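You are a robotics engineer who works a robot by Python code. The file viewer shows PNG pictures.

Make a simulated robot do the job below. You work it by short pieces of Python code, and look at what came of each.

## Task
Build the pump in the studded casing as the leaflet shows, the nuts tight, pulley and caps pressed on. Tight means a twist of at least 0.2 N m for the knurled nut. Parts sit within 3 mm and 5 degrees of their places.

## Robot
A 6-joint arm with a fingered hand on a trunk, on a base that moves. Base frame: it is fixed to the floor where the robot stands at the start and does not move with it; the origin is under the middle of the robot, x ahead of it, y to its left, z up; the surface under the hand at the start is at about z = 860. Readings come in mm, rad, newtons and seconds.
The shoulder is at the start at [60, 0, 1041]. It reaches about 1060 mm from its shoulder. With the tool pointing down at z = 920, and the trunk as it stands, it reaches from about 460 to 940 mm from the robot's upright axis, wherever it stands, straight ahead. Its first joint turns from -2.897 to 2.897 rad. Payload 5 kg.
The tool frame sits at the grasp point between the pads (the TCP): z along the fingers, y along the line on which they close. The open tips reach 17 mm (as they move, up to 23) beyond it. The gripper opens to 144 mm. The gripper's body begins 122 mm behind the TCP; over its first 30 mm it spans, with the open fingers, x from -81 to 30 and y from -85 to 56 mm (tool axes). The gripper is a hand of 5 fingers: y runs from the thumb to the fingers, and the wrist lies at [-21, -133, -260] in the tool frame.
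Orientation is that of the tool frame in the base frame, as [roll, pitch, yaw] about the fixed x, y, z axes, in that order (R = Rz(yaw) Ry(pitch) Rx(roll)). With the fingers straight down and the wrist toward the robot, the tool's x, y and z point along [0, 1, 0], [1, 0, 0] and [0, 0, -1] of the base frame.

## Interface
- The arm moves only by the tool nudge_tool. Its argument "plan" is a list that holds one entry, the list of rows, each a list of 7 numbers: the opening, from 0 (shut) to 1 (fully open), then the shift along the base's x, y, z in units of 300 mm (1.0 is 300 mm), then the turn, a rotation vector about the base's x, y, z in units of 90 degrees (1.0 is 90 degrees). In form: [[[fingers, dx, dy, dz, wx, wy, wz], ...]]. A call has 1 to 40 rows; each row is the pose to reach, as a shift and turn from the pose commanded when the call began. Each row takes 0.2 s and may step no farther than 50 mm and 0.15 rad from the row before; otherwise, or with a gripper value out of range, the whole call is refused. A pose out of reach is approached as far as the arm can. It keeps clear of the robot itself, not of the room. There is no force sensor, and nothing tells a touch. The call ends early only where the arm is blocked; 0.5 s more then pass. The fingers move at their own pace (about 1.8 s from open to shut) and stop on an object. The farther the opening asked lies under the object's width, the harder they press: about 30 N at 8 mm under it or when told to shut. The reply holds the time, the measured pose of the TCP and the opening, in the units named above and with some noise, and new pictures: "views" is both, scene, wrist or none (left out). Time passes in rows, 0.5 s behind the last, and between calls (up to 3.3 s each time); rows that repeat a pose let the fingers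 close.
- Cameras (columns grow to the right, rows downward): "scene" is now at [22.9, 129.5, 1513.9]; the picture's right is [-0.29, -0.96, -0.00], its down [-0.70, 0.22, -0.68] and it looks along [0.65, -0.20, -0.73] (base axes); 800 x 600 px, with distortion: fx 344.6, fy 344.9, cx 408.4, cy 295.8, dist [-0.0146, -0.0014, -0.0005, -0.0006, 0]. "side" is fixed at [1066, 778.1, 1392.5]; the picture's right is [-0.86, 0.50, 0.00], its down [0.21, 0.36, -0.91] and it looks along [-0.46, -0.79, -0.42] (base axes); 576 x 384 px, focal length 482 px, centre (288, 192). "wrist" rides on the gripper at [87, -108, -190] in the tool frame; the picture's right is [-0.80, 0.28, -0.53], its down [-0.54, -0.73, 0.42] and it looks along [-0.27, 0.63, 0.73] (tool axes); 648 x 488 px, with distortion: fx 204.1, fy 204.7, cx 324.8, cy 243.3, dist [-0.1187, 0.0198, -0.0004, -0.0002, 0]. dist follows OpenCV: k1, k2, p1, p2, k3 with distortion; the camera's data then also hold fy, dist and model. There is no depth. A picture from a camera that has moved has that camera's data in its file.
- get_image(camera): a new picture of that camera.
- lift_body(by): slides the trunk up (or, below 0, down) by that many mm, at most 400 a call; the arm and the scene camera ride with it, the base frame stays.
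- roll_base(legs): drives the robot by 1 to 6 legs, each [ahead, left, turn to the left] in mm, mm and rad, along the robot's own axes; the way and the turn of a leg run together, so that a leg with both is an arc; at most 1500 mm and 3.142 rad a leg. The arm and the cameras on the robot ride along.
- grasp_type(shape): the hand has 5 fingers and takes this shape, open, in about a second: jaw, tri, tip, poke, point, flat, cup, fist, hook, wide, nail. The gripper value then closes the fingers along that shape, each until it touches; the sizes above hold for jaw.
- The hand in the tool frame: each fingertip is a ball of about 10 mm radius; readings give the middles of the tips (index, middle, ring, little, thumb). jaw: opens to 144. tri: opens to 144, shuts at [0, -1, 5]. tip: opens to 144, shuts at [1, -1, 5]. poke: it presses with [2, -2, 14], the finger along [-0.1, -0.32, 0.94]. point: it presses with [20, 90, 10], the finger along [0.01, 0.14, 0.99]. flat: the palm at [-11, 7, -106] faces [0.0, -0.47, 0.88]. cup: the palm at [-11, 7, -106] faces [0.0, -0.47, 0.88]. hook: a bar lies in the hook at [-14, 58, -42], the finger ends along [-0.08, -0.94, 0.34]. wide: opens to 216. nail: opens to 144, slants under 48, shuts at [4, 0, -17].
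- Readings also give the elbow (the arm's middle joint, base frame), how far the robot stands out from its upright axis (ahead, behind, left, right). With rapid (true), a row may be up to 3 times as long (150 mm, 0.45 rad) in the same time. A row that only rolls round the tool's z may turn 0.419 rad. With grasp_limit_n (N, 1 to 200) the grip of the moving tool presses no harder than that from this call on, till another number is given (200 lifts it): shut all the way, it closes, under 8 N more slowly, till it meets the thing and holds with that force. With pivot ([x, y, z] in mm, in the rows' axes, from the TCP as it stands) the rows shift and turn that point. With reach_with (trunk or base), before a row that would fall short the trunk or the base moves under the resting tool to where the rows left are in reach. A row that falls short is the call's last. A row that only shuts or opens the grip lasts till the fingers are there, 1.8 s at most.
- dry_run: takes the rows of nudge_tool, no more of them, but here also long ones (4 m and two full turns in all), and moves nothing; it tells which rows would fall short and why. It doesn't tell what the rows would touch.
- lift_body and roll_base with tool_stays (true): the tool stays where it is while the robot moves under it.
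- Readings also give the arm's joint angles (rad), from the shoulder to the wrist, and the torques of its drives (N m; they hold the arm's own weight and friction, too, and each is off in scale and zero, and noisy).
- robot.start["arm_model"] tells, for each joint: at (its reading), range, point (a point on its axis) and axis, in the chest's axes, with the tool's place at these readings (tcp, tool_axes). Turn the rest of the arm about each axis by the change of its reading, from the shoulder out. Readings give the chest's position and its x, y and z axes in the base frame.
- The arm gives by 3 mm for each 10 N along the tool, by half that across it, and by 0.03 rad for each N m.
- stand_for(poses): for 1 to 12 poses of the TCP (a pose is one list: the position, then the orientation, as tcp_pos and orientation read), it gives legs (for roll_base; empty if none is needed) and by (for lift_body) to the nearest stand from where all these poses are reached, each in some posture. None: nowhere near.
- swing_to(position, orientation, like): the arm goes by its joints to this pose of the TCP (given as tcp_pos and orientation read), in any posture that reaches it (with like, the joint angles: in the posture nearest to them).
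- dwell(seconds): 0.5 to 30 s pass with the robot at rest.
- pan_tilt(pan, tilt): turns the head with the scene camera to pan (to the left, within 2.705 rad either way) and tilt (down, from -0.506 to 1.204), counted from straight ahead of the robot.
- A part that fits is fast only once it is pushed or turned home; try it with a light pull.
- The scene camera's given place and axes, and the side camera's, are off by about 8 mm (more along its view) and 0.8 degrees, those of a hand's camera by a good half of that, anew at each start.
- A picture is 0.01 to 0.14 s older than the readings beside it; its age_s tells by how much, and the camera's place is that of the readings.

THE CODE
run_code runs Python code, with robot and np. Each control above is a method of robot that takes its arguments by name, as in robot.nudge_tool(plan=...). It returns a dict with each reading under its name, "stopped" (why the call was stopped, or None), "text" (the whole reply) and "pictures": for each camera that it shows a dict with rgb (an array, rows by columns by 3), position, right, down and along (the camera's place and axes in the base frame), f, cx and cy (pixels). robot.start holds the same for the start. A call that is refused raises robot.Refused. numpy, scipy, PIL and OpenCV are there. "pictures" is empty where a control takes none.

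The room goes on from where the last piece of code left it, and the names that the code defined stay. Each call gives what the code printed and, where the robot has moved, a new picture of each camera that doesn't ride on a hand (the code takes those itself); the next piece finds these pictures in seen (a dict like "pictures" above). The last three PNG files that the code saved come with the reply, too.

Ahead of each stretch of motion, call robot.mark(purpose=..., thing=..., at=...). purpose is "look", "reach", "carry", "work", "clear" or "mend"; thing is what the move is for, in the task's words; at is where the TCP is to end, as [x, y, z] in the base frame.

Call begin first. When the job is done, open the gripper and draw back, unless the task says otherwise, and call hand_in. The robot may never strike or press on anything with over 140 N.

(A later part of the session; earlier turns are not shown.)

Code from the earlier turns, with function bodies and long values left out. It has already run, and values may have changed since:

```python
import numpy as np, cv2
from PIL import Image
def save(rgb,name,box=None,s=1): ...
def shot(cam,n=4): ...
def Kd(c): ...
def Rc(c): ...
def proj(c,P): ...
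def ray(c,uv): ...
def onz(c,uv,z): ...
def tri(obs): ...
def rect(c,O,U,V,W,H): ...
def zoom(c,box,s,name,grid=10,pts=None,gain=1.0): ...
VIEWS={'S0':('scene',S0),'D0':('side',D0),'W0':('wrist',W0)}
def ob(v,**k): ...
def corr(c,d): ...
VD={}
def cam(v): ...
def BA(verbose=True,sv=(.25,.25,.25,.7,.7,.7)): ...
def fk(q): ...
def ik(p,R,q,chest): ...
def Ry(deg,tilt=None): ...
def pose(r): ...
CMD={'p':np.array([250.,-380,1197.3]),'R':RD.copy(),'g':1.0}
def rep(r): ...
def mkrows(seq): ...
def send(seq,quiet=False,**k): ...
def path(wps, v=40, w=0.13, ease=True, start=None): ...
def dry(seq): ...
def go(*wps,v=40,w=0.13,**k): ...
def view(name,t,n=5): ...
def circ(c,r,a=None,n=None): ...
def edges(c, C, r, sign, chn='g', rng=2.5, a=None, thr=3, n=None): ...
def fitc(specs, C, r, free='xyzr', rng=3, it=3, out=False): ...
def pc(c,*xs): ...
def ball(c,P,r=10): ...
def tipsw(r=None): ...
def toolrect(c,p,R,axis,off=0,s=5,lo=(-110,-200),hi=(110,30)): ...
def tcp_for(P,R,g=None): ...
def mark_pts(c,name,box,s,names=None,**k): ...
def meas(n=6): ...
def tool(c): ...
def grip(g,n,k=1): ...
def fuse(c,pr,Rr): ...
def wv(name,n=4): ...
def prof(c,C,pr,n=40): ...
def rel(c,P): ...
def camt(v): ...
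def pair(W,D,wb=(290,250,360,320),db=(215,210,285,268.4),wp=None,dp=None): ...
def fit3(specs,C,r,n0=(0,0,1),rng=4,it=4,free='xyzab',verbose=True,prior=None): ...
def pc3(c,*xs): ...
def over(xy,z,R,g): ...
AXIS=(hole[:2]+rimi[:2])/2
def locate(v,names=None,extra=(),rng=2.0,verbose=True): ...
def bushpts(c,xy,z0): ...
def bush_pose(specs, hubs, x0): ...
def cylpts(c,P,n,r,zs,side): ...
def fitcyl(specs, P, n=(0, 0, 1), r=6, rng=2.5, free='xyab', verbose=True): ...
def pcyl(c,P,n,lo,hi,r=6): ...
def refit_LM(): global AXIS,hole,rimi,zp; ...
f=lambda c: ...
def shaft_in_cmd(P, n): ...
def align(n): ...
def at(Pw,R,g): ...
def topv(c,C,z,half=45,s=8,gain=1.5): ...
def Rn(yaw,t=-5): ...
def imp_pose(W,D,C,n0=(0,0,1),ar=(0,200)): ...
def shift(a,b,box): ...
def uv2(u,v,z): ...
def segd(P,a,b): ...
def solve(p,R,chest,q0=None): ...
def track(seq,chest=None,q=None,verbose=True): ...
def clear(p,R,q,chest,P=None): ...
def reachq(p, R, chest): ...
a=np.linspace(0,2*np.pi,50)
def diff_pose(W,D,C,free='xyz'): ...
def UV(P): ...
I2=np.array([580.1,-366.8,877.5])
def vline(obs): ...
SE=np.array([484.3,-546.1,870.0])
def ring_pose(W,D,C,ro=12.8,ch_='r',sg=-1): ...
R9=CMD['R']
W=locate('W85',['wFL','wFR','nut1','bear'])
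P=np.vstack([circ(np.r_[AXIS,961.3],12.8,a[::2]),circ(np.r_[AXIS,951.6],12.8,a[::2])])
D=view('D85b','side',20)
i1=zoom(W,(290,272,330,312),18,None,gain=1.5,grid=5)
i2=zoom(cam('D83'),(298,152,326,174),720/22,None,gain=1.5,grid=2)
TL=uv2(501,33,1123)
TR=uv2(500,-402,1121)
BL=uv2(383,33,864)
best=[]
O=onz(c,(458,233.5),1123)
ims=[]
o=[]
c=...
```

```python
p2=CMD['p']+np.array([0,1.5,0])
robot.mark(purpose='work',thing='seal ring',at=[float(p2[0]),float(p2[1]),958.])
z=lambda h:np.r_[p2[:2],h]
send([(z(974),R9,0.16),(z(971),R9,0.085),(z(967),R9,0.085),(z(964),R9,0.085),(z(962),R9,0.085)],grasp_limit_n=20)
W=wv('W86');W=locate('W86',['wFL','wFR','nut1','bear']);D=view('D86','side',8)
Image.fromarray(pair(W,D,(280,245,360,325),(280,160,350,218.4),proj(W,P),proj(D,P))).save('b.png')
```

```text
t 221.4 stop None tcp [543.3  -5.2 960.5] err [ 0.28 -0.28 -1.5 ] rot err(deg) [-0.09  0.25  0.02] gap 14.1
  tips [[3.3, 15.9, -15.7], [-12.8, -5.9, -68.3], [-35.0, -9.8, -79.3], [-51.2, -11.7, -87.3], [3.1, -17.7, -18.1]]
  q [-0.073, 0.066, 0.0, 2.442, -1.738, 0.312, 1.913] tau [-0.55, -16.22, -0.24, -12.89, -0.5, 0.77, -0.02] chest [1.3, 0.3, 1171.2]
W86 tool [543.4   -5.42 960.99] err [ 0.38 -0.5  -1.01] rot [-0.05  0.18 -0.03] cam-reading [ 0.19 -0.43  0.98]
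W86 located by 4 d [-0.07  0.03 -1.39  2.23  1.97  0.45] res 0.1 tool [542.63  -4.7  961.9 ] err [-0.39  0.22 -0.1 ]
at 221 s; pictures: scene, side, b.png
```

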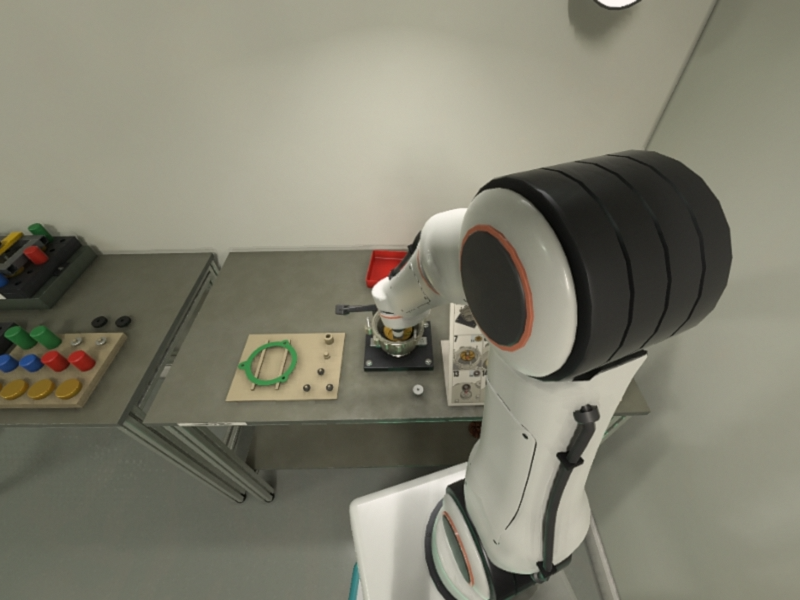

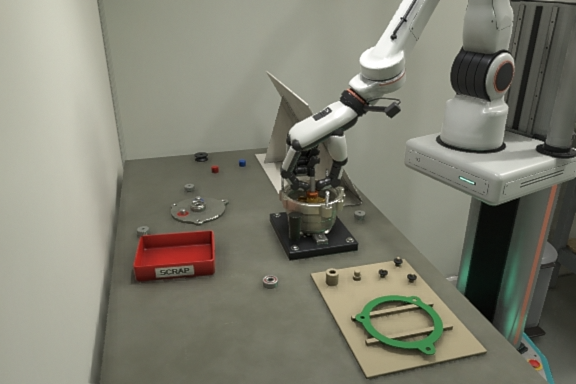

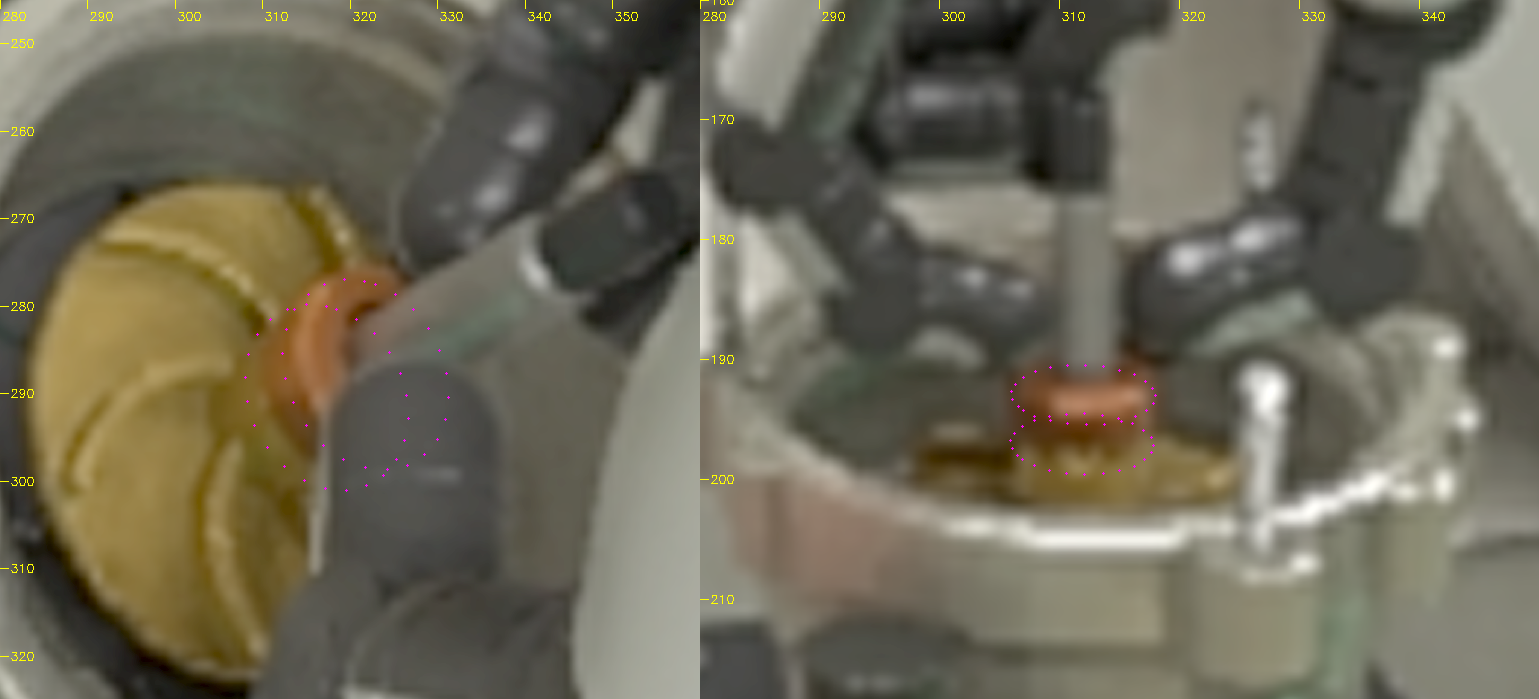

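```python
send([(z(960),R9,0.085),(z(957.5),R9,0.085),(z(955),R9,0.085)],grasp_limit_n=20)
W=wv('W87');W=locate('W87',['wFL','wFR','nut1','bear']);D=view('D87','side',12)
Image.fromarray(pair(W,D,(280,245,360,325),(280,160,350,218.4),proj(W,P),proj(D,P))).save('c.png')
x=fitc([(D,-1,'r',(0,360))],np.r_[AXIS,962.],12.8,free='z',rng=2)
```

```text
t 222.5 stop None tcp [542.9  -5.1 959.1] err [-0.12 -0.18  4.1 ] rot err(deg) [-0.02  0.1  -0.04] gap 15.0
  tips [[4.2, 17.3, -16.5], [-12.8, -4.5, -67.1], [-35.5, -9.5, -77.7], [-51.6, -12.0, -87.9], [3.5, -15.7, -19.4]]
  q [-0.073, 0.077, 0.0, 2.443, -1.794, 0.314, 1.97] tau [-0.3, -12.81, -0.23, -9.78, -0.32, 0.51, -0.14] chest [0.9, 0.3, 1171.3]
W87 tool [543.06  -5.03 959.38] err [ 0.04 -0.11  4.38] rot [-0.04  0.01 -0.08] cam-reading [0.32 0.14 0.57]
W87 located by 4 d [-0.48  0.38  0.47  1.48 -0.02 -0.06] res 0.11 tool [543.02  -4.95 958.61] err [-0.   -0.04  3.61]
circle [542.72  -1.69 961.08  12.8 ] n [82] res 0.4
at 222 s; pictures: scene, side, c.png
```

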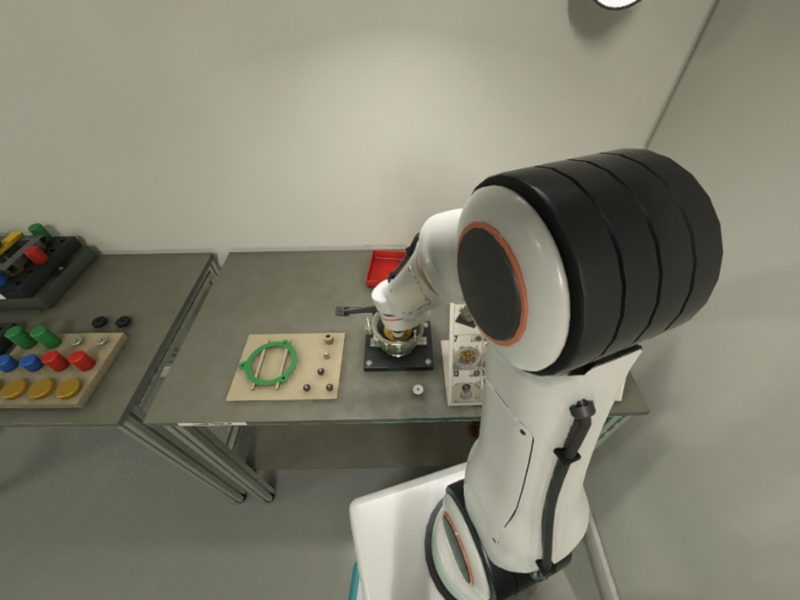

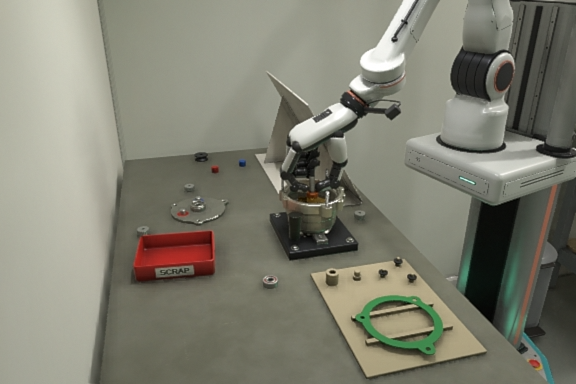

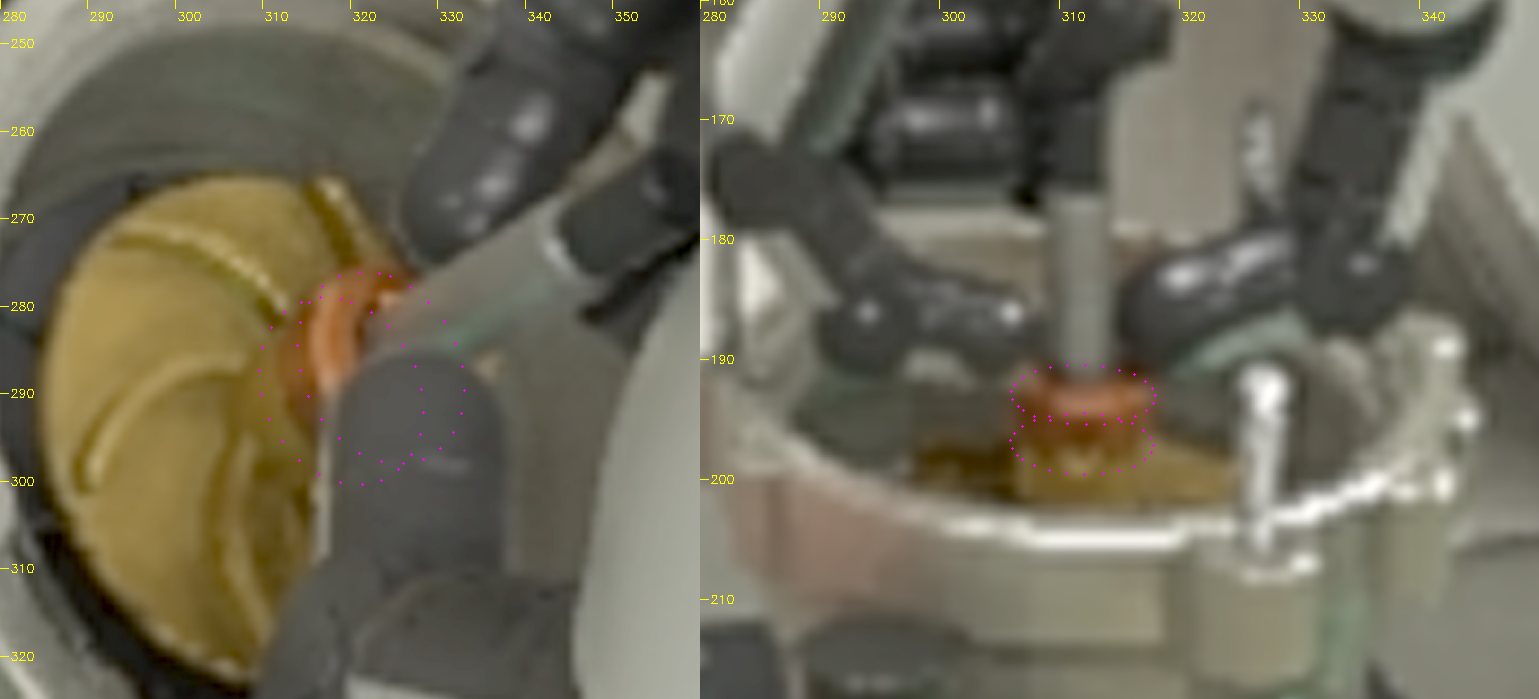

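```python
send([(z(953),R9,0.085),(z(951.5),R9,0.085),(z(950),R9,0.085)],grasp_limit_n=25)
W=wv('W88');W=locate('W88',['wFL','wFR','nut1','bear']);D=view('D88','side',12)
Image.fromarray(pair(W,D,(280,245,360,325),(280,160,350,218.4),proj(W,P),proj(D,P))).save('b.png')
x=fitc([(D,-1,'r',(0,360))],np.r_[AXIS,962.],12.8,free='z',rng=2)
Image.fromarray(np.hstack([zoom(cam(k),(300,182,324,206),22,None,gain=1.5,grid=2) for k in ('D85b','D87','D88')])).save('a.png')
```

```text
t 223.6 stop None tcp [545.3  -6.5 957.2] err [ 2.28 -1.58  7.2 ] rot err(deg) [ 0.02 -0.1  -0.04] gap 14.8
  tips [[3.9, 15.9, -18.0], [-11.7, -4.8, -77.6], [-35.0, -8.8, -85.9], [-51.8, -9.9, -95.6], [3.2, -14.6, -19.7]]
  q [-0.072, 0.086, 0.0, 2.44, -1.827, 0.314, 2.005] tau [-0.96, -8.53, -0.05, -6.04, -0.28, 0.21, -0.2] chest [0.0, -0.5, 1171.0]
W88 tool [544.93  -6.08 957.02] err [ 1.91 -1.16  7.02] rot [ 0.04 -0.16 -0.06] cam-reading [-0.74  0.84 -0.36]
W88 located by 4 d [-1.12  0.11 -0.7   1.89  0.14  0.91] res 0.1 tool [544.5   -4.84 956.84] err [1.48 0.08 6.84]
circle [542.72  -1.69 961.13  12.8 ] n [79] res 0.5
at 224 s; pictures: scene, side, b.png, a.png
```

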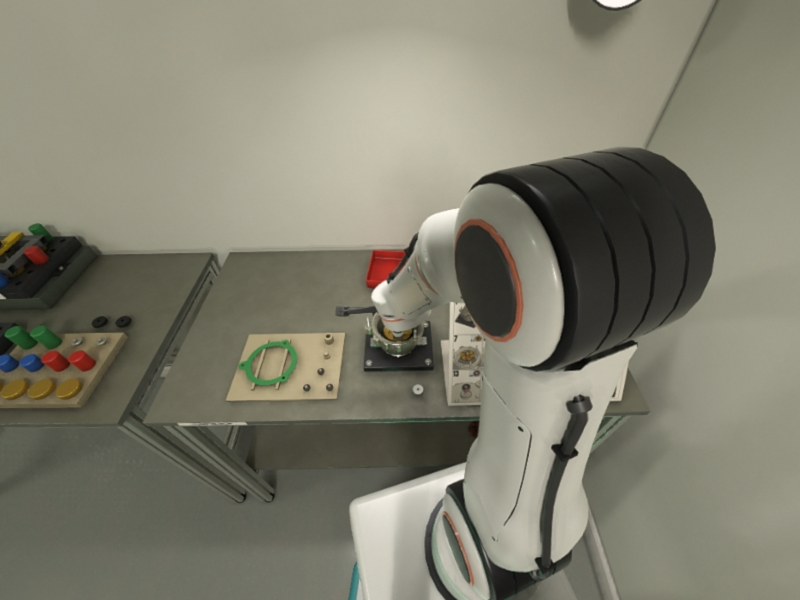

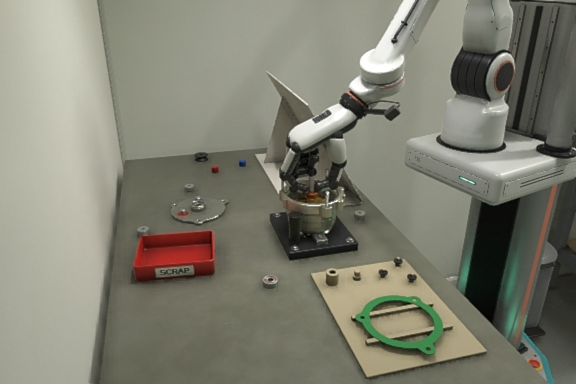

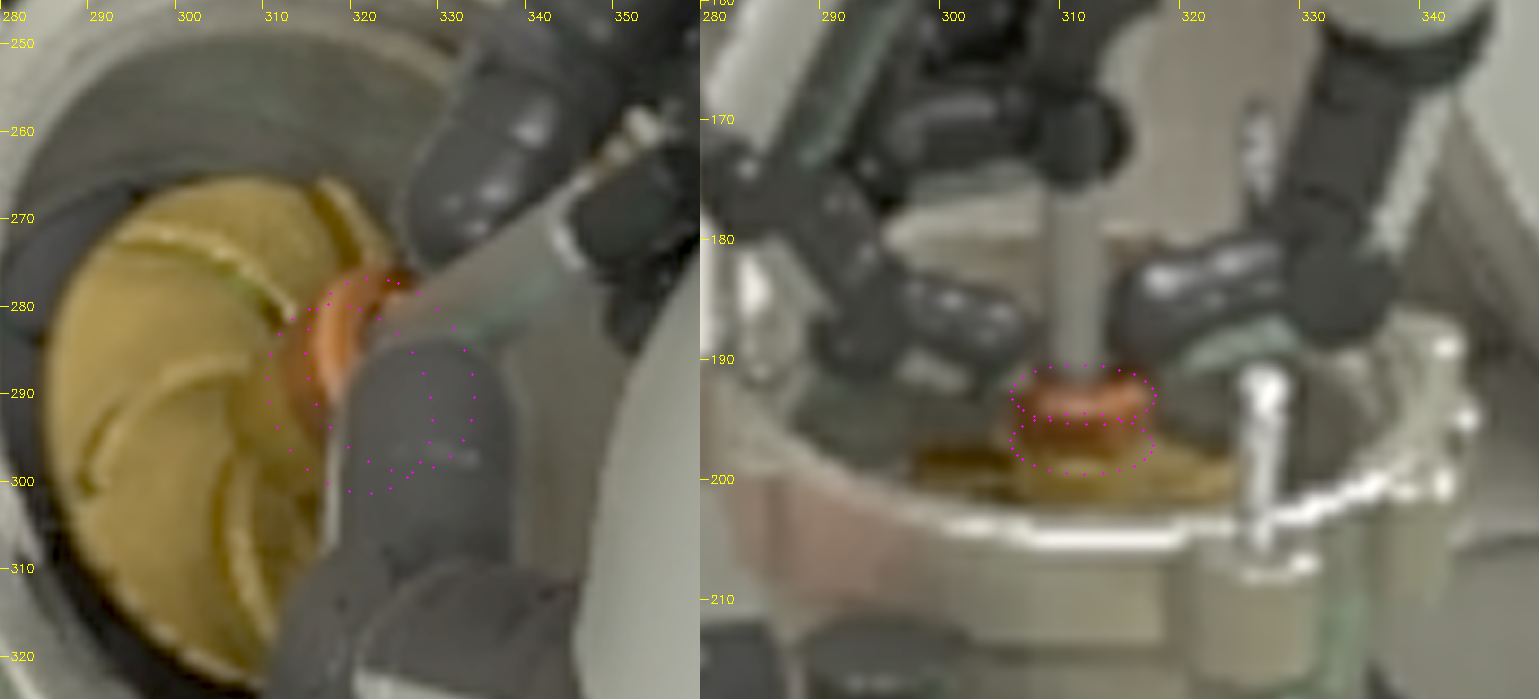

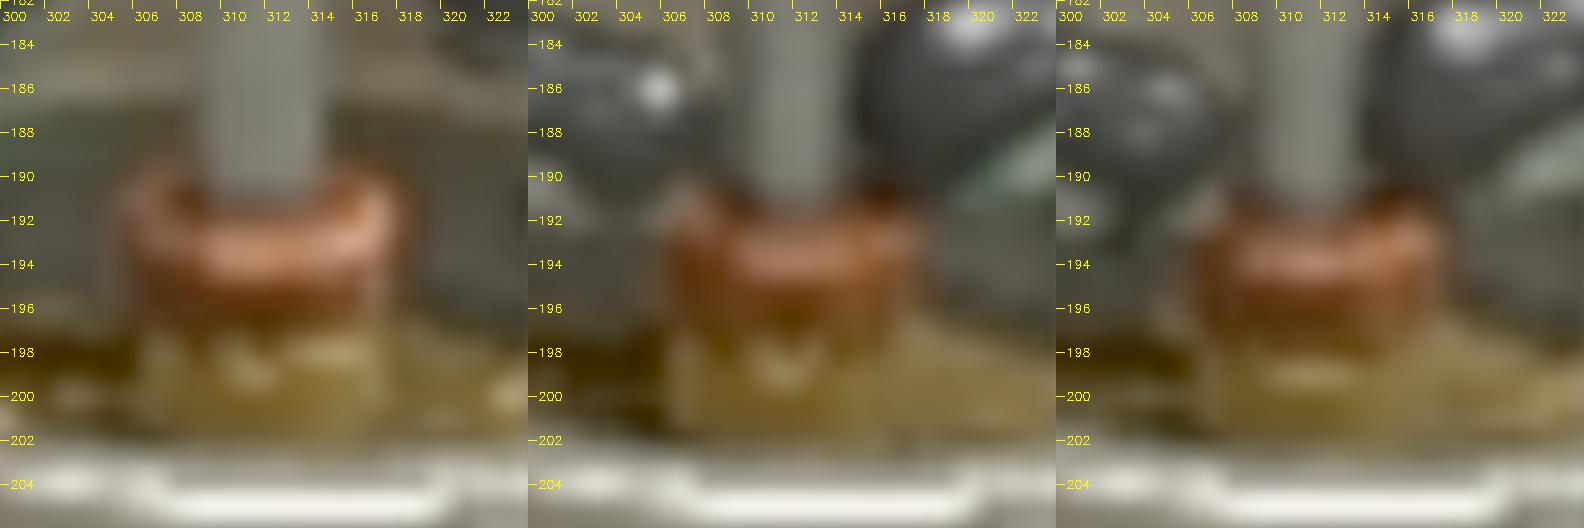

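```python
p2=p2+np.array([-1.8,0.6,0])
send([(z(948),R9,0.085),(z(946),R9,0.085),(z(944),R9,0.085)],grasp_limit_n=30)
W=wv('W89');W=locate('W89',['wFL','wFR','nut1','bear']);D=view('D89','side',12)
Image.fromarray(pair(W,D,(280,245,360,325),(280,160,350,218.4),proj(W,P),proj(D,P))).save('c.png')
x=fitc([(D,-1,'r',(0,360))],np.r_[AXIS,962.],12.8,free='z',rng=2)
Image.fromarray(np.hstack([zoom(cam(k),(300,182,324,206),22,None,gain=1.5,grid=2) for k in ('D85b','D88','D89')])).save('a.png')
```

```text
t 224.8 stop None tcp [543.7  -4.4 955.8] err [ 2.48 -0.08 11.8 ] rot err(deg) [ 0.05 -0.54 -0.04] gap 16.8
  tips [[3.8, 16.2, -17.9], [-12.0, -4.9, -74.6], [-34.9, -8.5, -85.0], [-52.3, -9.8, -93.1], [3.1, -15.4, -20.8]]
  q [-0.073, 0.087, 0.0, 2.445, -1.873, 0.319, 2.053] tau [-0.12, -3.48, 0.16, -1.05, 0.08, -0.64, -0.35] chest [-0.5, -0.5, 1171.0]
W89 tool [543.76  -5.9  955.95] err [ 2.55 -1.59 11.95] rot [ 0.04 -0.56 -0.13] cam-reading [ 0.13 -3.01  0.3 ]
W89 located by 4 d [-0.75 -0.27 -0.31  2.06  0.04  1.92] res 0.1 tool [543.85  -5.05 955.88] err [ 2.64 -0.74 11.88]
circle [542.72  -1.69 959.55  12.8 ] n [90] res 0.59
at 225 s; pictures: scene, side, c.png, a.png
```

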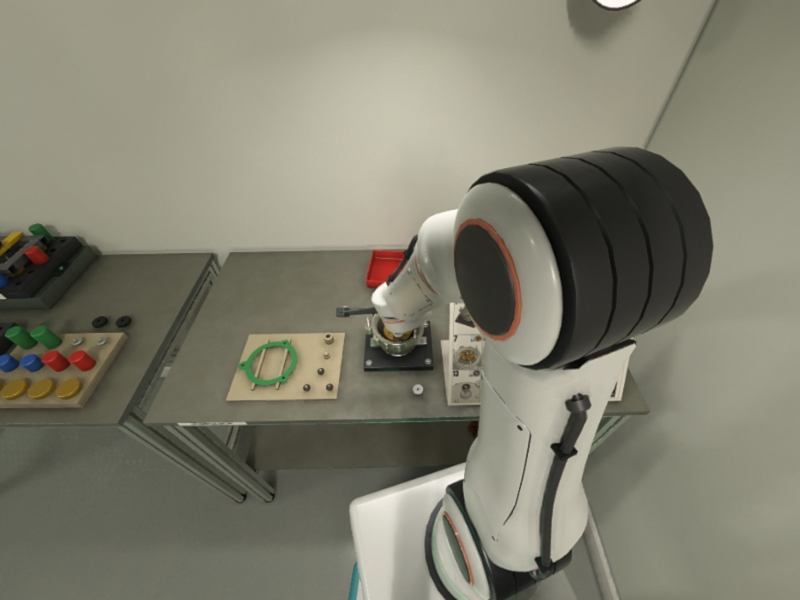

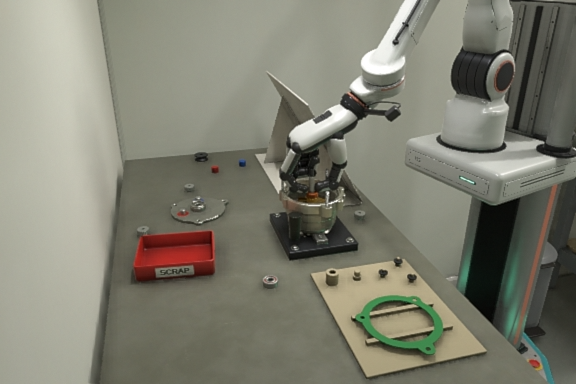

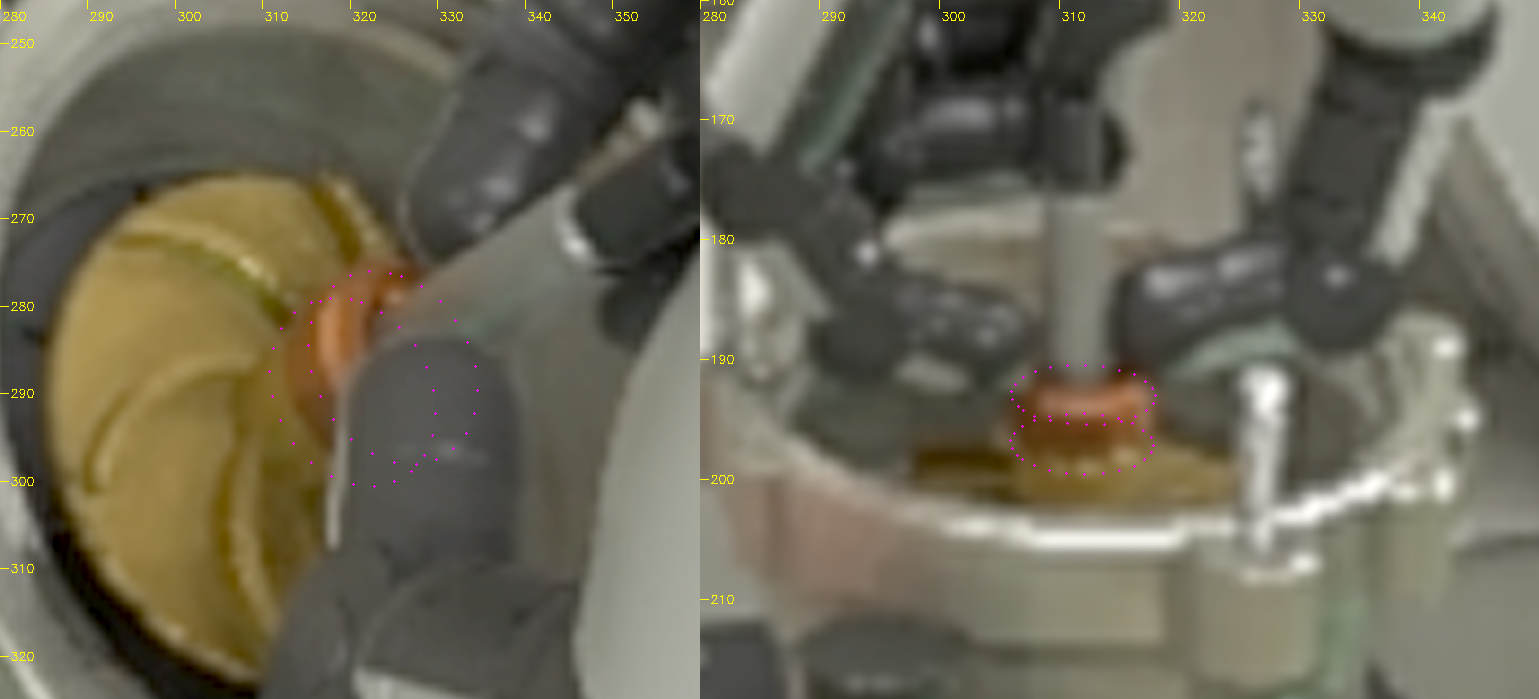

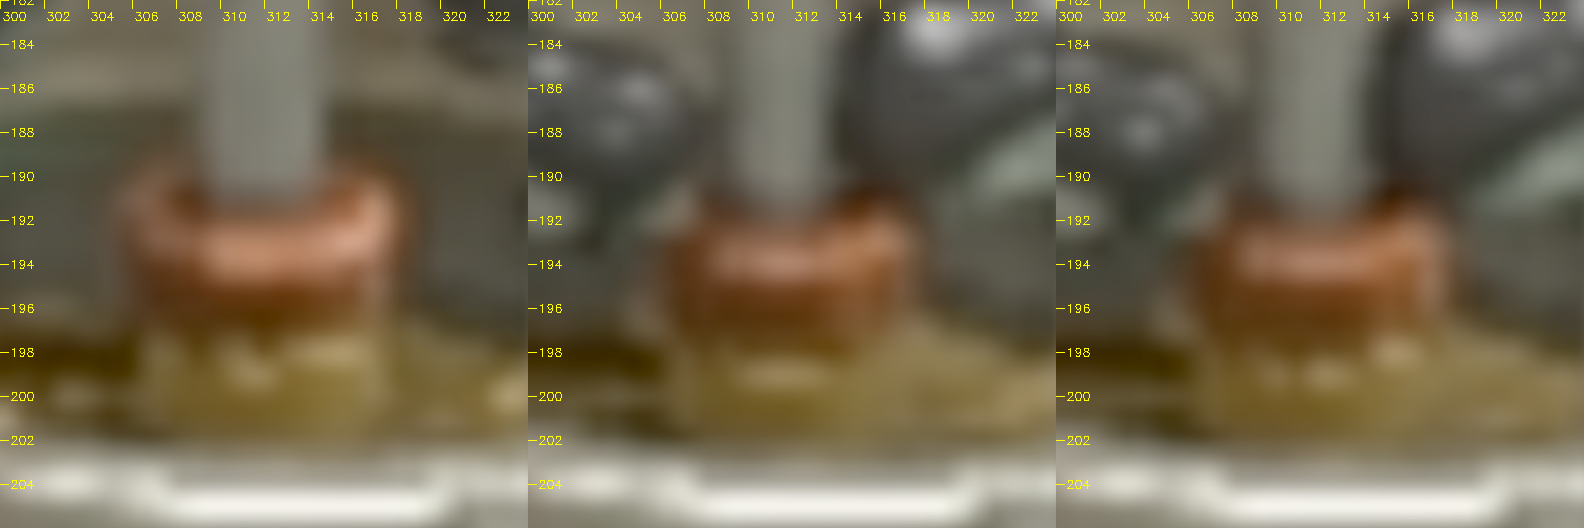

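```python
G0=np.array([586.,331.,874.5])
vs=[]
for k in VIEWS:
    if k[0]!='W': continue
    c=cam(k);u=proj(c,circ(G0,75,a))
    d=(G0-c['position'])@c['along']
    if d>0 and u[:,0].min()>0 and u[:,0].max()<300 and u[:,1].min()>0 and u[:,1].max()<488: vs.append((round(cv2.contourArea(u.astype(np.float32))),k,k in VD))
vs.sort(reverse=True);print(vs[:12])
ims=[topv(cam(k),G0,874.5,half=100,s=4,gain=1.3) for _,k,_ in vs[:3]]+[topv(cam('D85b'),G0,874.5,half=100,s=4,gain=1.3)]
Image.fromarray(np.vstack([np.hstack(ims[:2]),np.hstack(ims[2:])])).save('b.png')
```

```text
[(18088, 'W25', False), (16372, 'W27', False), (15991, 'W28', False), (15679, 'W23', False), (15464, 'W29', False), (7615, 'W33', False), (7390, 'W32', False), (4016, 'W37', True), (3932, 'W36', True), (3789, 'W38', True), (3630, 'W35', True), (3371, 'W34', True)]
at 225 s; pictures: b.png
```

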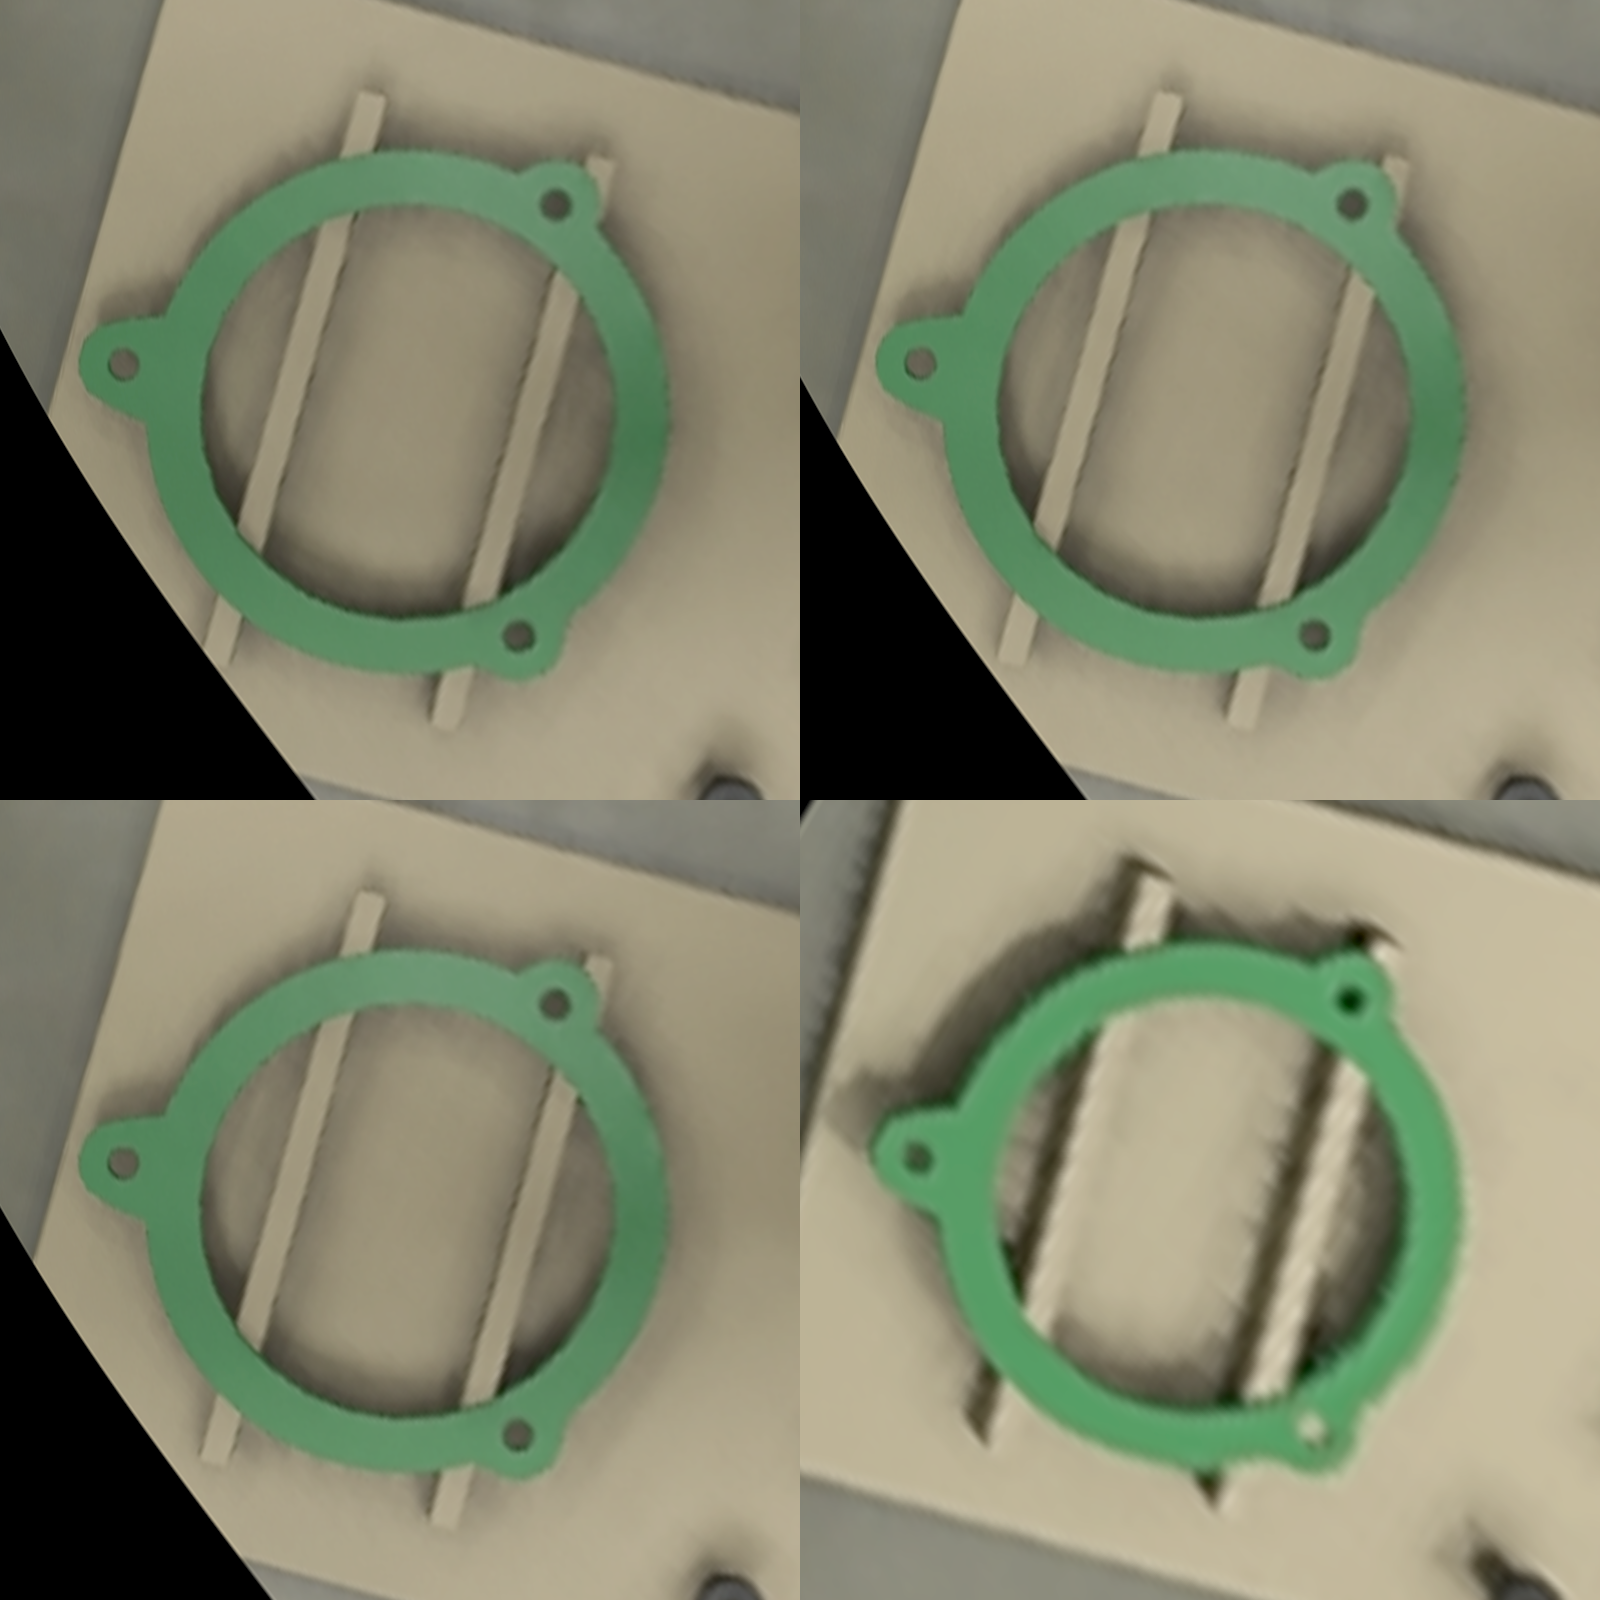

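```python
ch=np.array([1.2,0.3,1171.2])
GC=np.array([583.2,329.0,873.3]);Rg=Ry(-73)
robot.mark(purpose='clear',thing='seal ring',at=[543.,-5.,1035.])
p2=p2+np.array([1.8,-0.6,0])
send([(z(953),R9,0.085),(z(963),R9,0.12),(z(975),R9,0.2),(z(1000),R9,0.22),(z(1030),R9,0.22)],quiet=True)
W=wv('W90');W=locate('W90',['wFL','wFR','nut1','bear']);D=view('D90','side',14)
Image.fromarray(np.hstack([zoom(cam(k),(300,182,324,206),22,None,gain=1.5,grid=2) for k in ('D84','D85b','D90')])).save('a.png')
x=fitc([(D,-1,'r',(0,360))],np.r_[AXIS,962.],12.8,free='z',rng=2)
x=fitc([(W,-1,'g',(60,220))],np.r_[AXIS,964.],12.8,free='z',rng=2)
zoom(W,(275,275,325,325),14,'c.png',gain=1.4,pts=proj(W,P))
seq=path([((550,60,1045),Rn(-30,-2),0.25),((578,270,985),Ry(-68),0.3),((GC[0]+1,GC[1],925),Rg,0.3)],v=42)
track(seq,verbose=2)
```

```text
W90 tool [ 544.5    -5.57 1029.86] err [ 1.48 -0.65 -0.14] rot [-0.02  0.13 -0.07] cam-reading [-1.2  -0.74  1.52]
W90 located by 4 d [-0.13  0.48 -1.25  4.15  2.73 -0.05] res 0.11 tool [ 543.43   -4.99 1030.42] err [ 0.41 -0.07  0.42]
circle [542.72  -1.69 962.88  12.8 ] n [75] res 0.2
circle [542.72  -1.69 965.16  12.8 ] n [40] res 0.2
0 [ 544.42    8.83 1034.71] q [-0.13 -0.09  0.    2.38 -1.11  0.45  1.25] e 0.0 step 0.07 (56, 'hand')
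1 [ 547.54   38.21 1042.75] q [-0.23 -0.07  0.    2.33 -1.11  0.6   1.31] e 0.0 step 0.16 (81, 'hand')
2 [ 552.1    77.35 1044.44] q [-0.36  0.    0.    2.24 -1.14  0.79  1.41] e 0.0 step 0.19 (113, 'hand')
3 [ 557.37  117.66 1039.41] q [-0.47  0.1   0.    2.14 -1.15  0.96  1.52] e 0.0 step 0.17 (146, 'hand')
4 [ 563.02  158.32 1029.97] q [-0.56  0.21  0.    2.02 -1.14  1.11  1.6 ] e 0.0 step 0.15 (182, 'hand')
5 [ 568.61  198.05 1017.12] q [-0.62  0.34  0.    1.88 -1.12  1.25  1.66] e 0.0 step 0.14 (219, 'hand')
6 [ 573.74  235.59 1001.85] q [-0.67  0.46  0.    1.74 -1.1   1.39  1.71] e 0.0 step 0.15 (254, 'hand')
7 [577.96 269.66 985.18] q [-0.71  0.59  0.    1.58 -1.08  1.51  1.74] e 0.0 step 0.15 (286, 'hand')
8 [581.26 299.63 961.  ] q [-0.74  0.69  0.    1.48 -1.07  1.56  1.77] e 0.0 step 0.11 (316, 'hand')
9 [583.34 319.98 936.81] q [-0.76  0.78  0.    1.39 -1.06  1.59  1.8 ] e 0.0 step 0.09 (336, 'hand')
10 [584.2 329.  925. ] q [-0.77  0.82  0.    1.35 -1.06  1.6   1.81] e 0.0 step 0.04 (345, 'hand')
rows 11 worst clearance (56, 'hand', 0) max joint step 0.19 q end [-0.77  0.82  0.    1.35 -1.06  1.6   1.81]
at 226 s; pictures: scene, side, a.png, c.png
```

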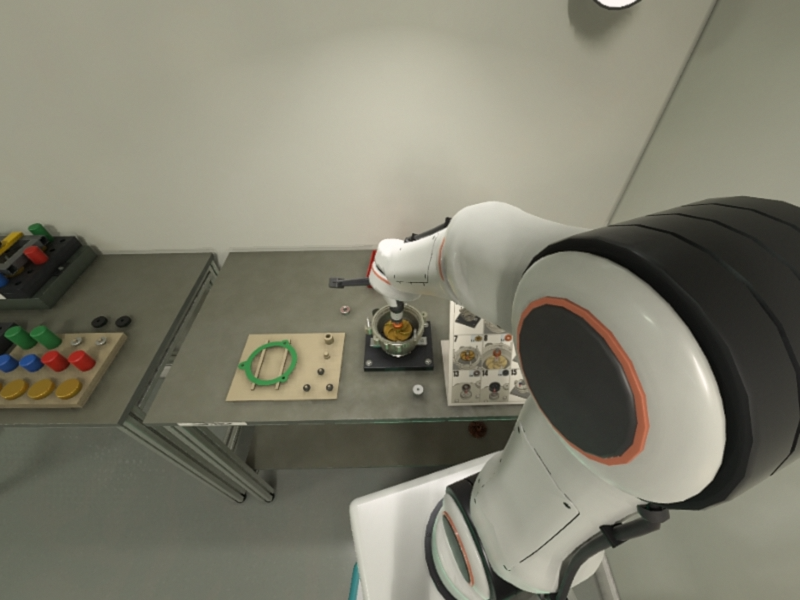

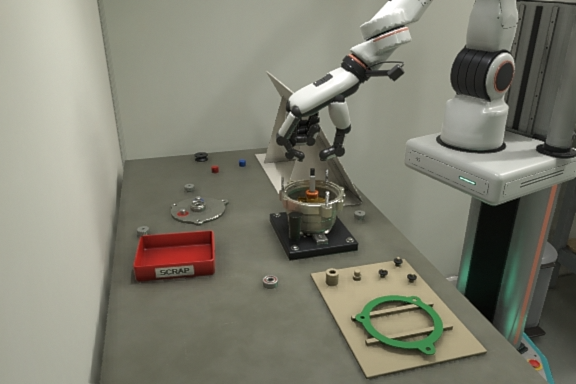

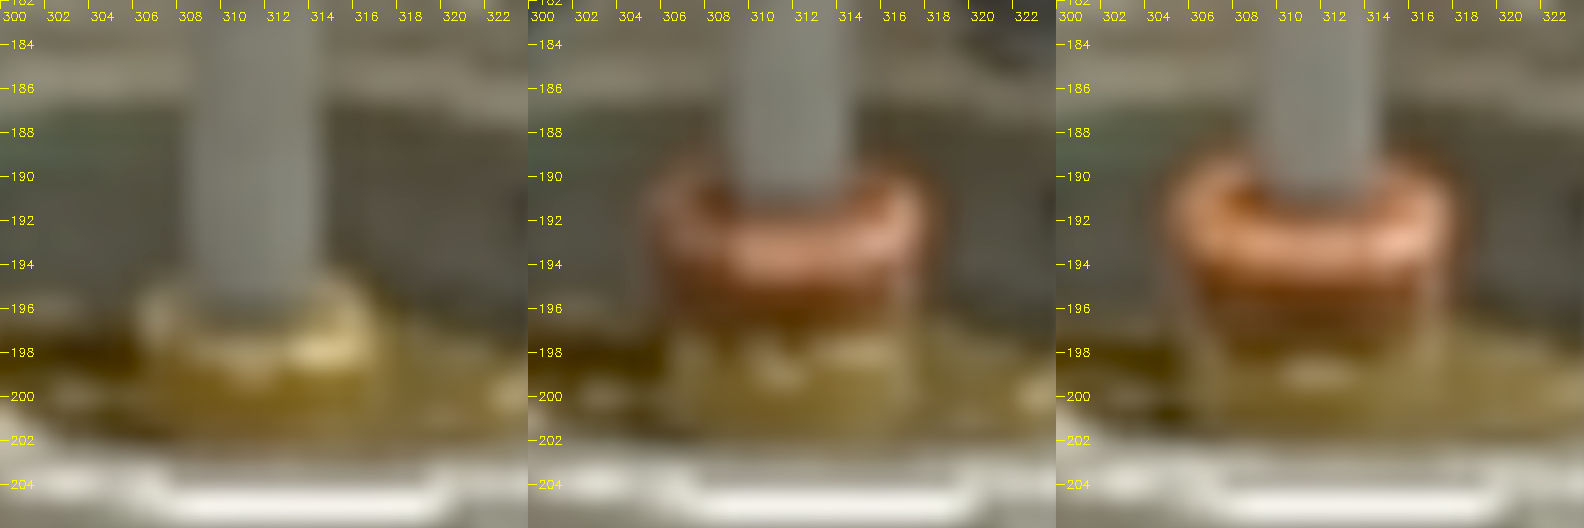

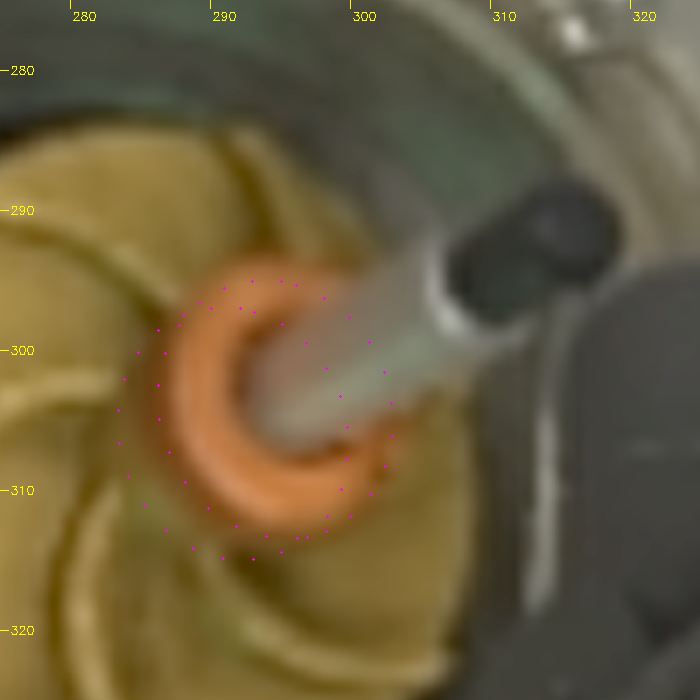

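```python
locate('W83',['wFL','wFR','nut1','bear'])
ims=[]
for v in ('W83','W84','W79'):
    c=cam(v);u=proj(c,np.r_[AXIS,953.]).round()
    x=fitc([(c,-1,'g',(60,230))],np.r_[AXIS,953.],10.3,free='z',rng=1.5)
    ims.append(zoom(c,(u[0]-16,u[1]-16,u[0]+16,u[1]+16),18,None,pts=proj(c,np.vstack([circ(np.r_[AXIS,952.],10.3,a[::2]),circ(np.r_[AXIS,952.],6.5,a[::3])])),gain=1.3,grid=5))
Image.fromarray(np.hstack(ims)).save('b.png')
sp=[(cam(v),-1,'y',(0,360),10) for v in ('W83','W84','W79','W85','W90')]+[(locate('S83',['wFL','wFR','nut1','bear'],rng=2.5),-1,'y',(0,360),8)]
F=fit3(sp,np.r_[AXIS,936.],36,rng=2,free='xyzab')
sp=[(cam(v),-1,'y',(0,360),10) for v in ('W66','W67','W73','W74')]
Fb=fit3(sp,np.r_[I2[:2],862.],36,rng=2,free='xyz')
c=cam('W66');x=fitc([(cam('W66'),-1,'g',(0,360)),(cam('W73'),-1,'g',(0,360))],np.r_[Fb[0][:2],878.],10.3,free='zr',rng=1.5)
x=fitc([(cam('W66'),1,'g',(0,360)),(cam('W73'),1,'g',(0,360)),(cam('W74'),1,'g',(0,360))],np.r_[Fb[0][:2],878.],6.5,free='zr',rng=1.5)
x=fitc([(cam(v),1,'g',(0,360)) for v in ('W66','W67','W73','W80','W81')],SE,6.5,free='xyzr',rng=1.5)
```

```text
W83 located by 4 d [-0.28 -1.05 -0.66  0.01  0.16  0.31] res 0.2 tool [ 544.58   -7.43 1029.46] err [ 0.67 -0.01  0.76]
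circle [542.72  -1.69 951.21  10.3 ] n [43] res 0.2
circle [542.72  -1.69 951.34  10.3 ] n [43] res 0.2
circle [542.72  -1.69 951.19  10.3 ] n [37] res 0.32
S83 located by 4 d [ 0.9  -0.07 -1.16  0.38  0.05  3.79] res 0.11
centre [543.42  -1.66 936.38] r 36.0 tilt x,y deg [-1.32  0.78] n [81, 62, 59, 58, 80, 78] res 0.2
centre [ 581.64 -366.23  863.2 ] r 36.0 tilt x,y deg [0. 0.] n [65, 56, 62, 71] res 0.3
circle [ 581.64 -366.23  880.     10.71] n [90, 67] res 0.2
circle [ 581.64 -366.23  879.19    6.2 ] n [90, 87, 66] res 0.4
circle [ 483.88 -546.73  869.61    6.32] n [89, 90, 90, 70, 90] res 0.2
at 226 s; pictures: b.png
```

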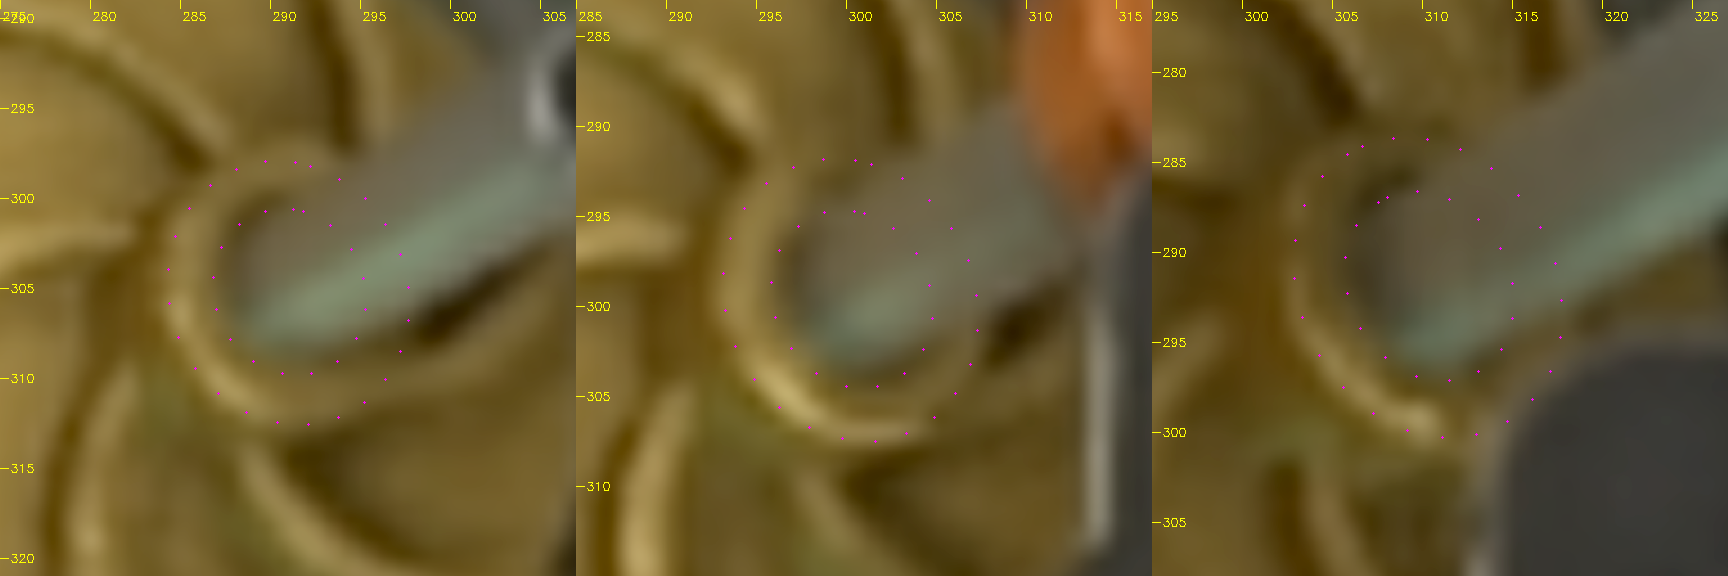

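```python
robot.mark(purpose='reach',thing='gasket',at=[float(GC[0]),float(GC[1]),879.])
send(seq,quiet=True)
r=robot.grasp_type(shape='tri');CMD['g']=1.0;rep(r)
W=wv('W91',6);D=view('D91','side',8)
Image.fromarray(cv2.resize(W['rgb'],None,fx=2,fy=2,interpolation=cv2.INTER_CUBIC)).save('a.png')
zoom(D,(320,200,500,380),5,'b.png',gain=1.3);None
```

```text
t 229.9 stop None tcp [585.8 329.6 924.4] err [ 1.6  0.6 -0.6] rot err(deg) [ 0.07 -0.1  -0.04] gap 132.1
  tips [[11.8, 78.3, 5.6], [-13.5, 75.3, 6.1], [-34.8, -9.8, -77.6], [-51.8, -11.3, -88.2], [1.1, -81.6, 3.5]]
  q [-0.768, 0.819, 0.0, 1.351, -1.058, 1.602, 1.812] tau [-0.71, -31.52, 0.2, -12.71, -1.93, 0.62, -0.03] chest [0.7, 1.7, 1172.3]
W91 tool [586.04 330.24 924.26] err [ 1.84  1.24 -0.74] rot [ 0.05 -0.07 -0.11] cam-reading [ 0.48  1.29 -0.28]
at 237 s; pictures: scene, side, a.png, b.png
```

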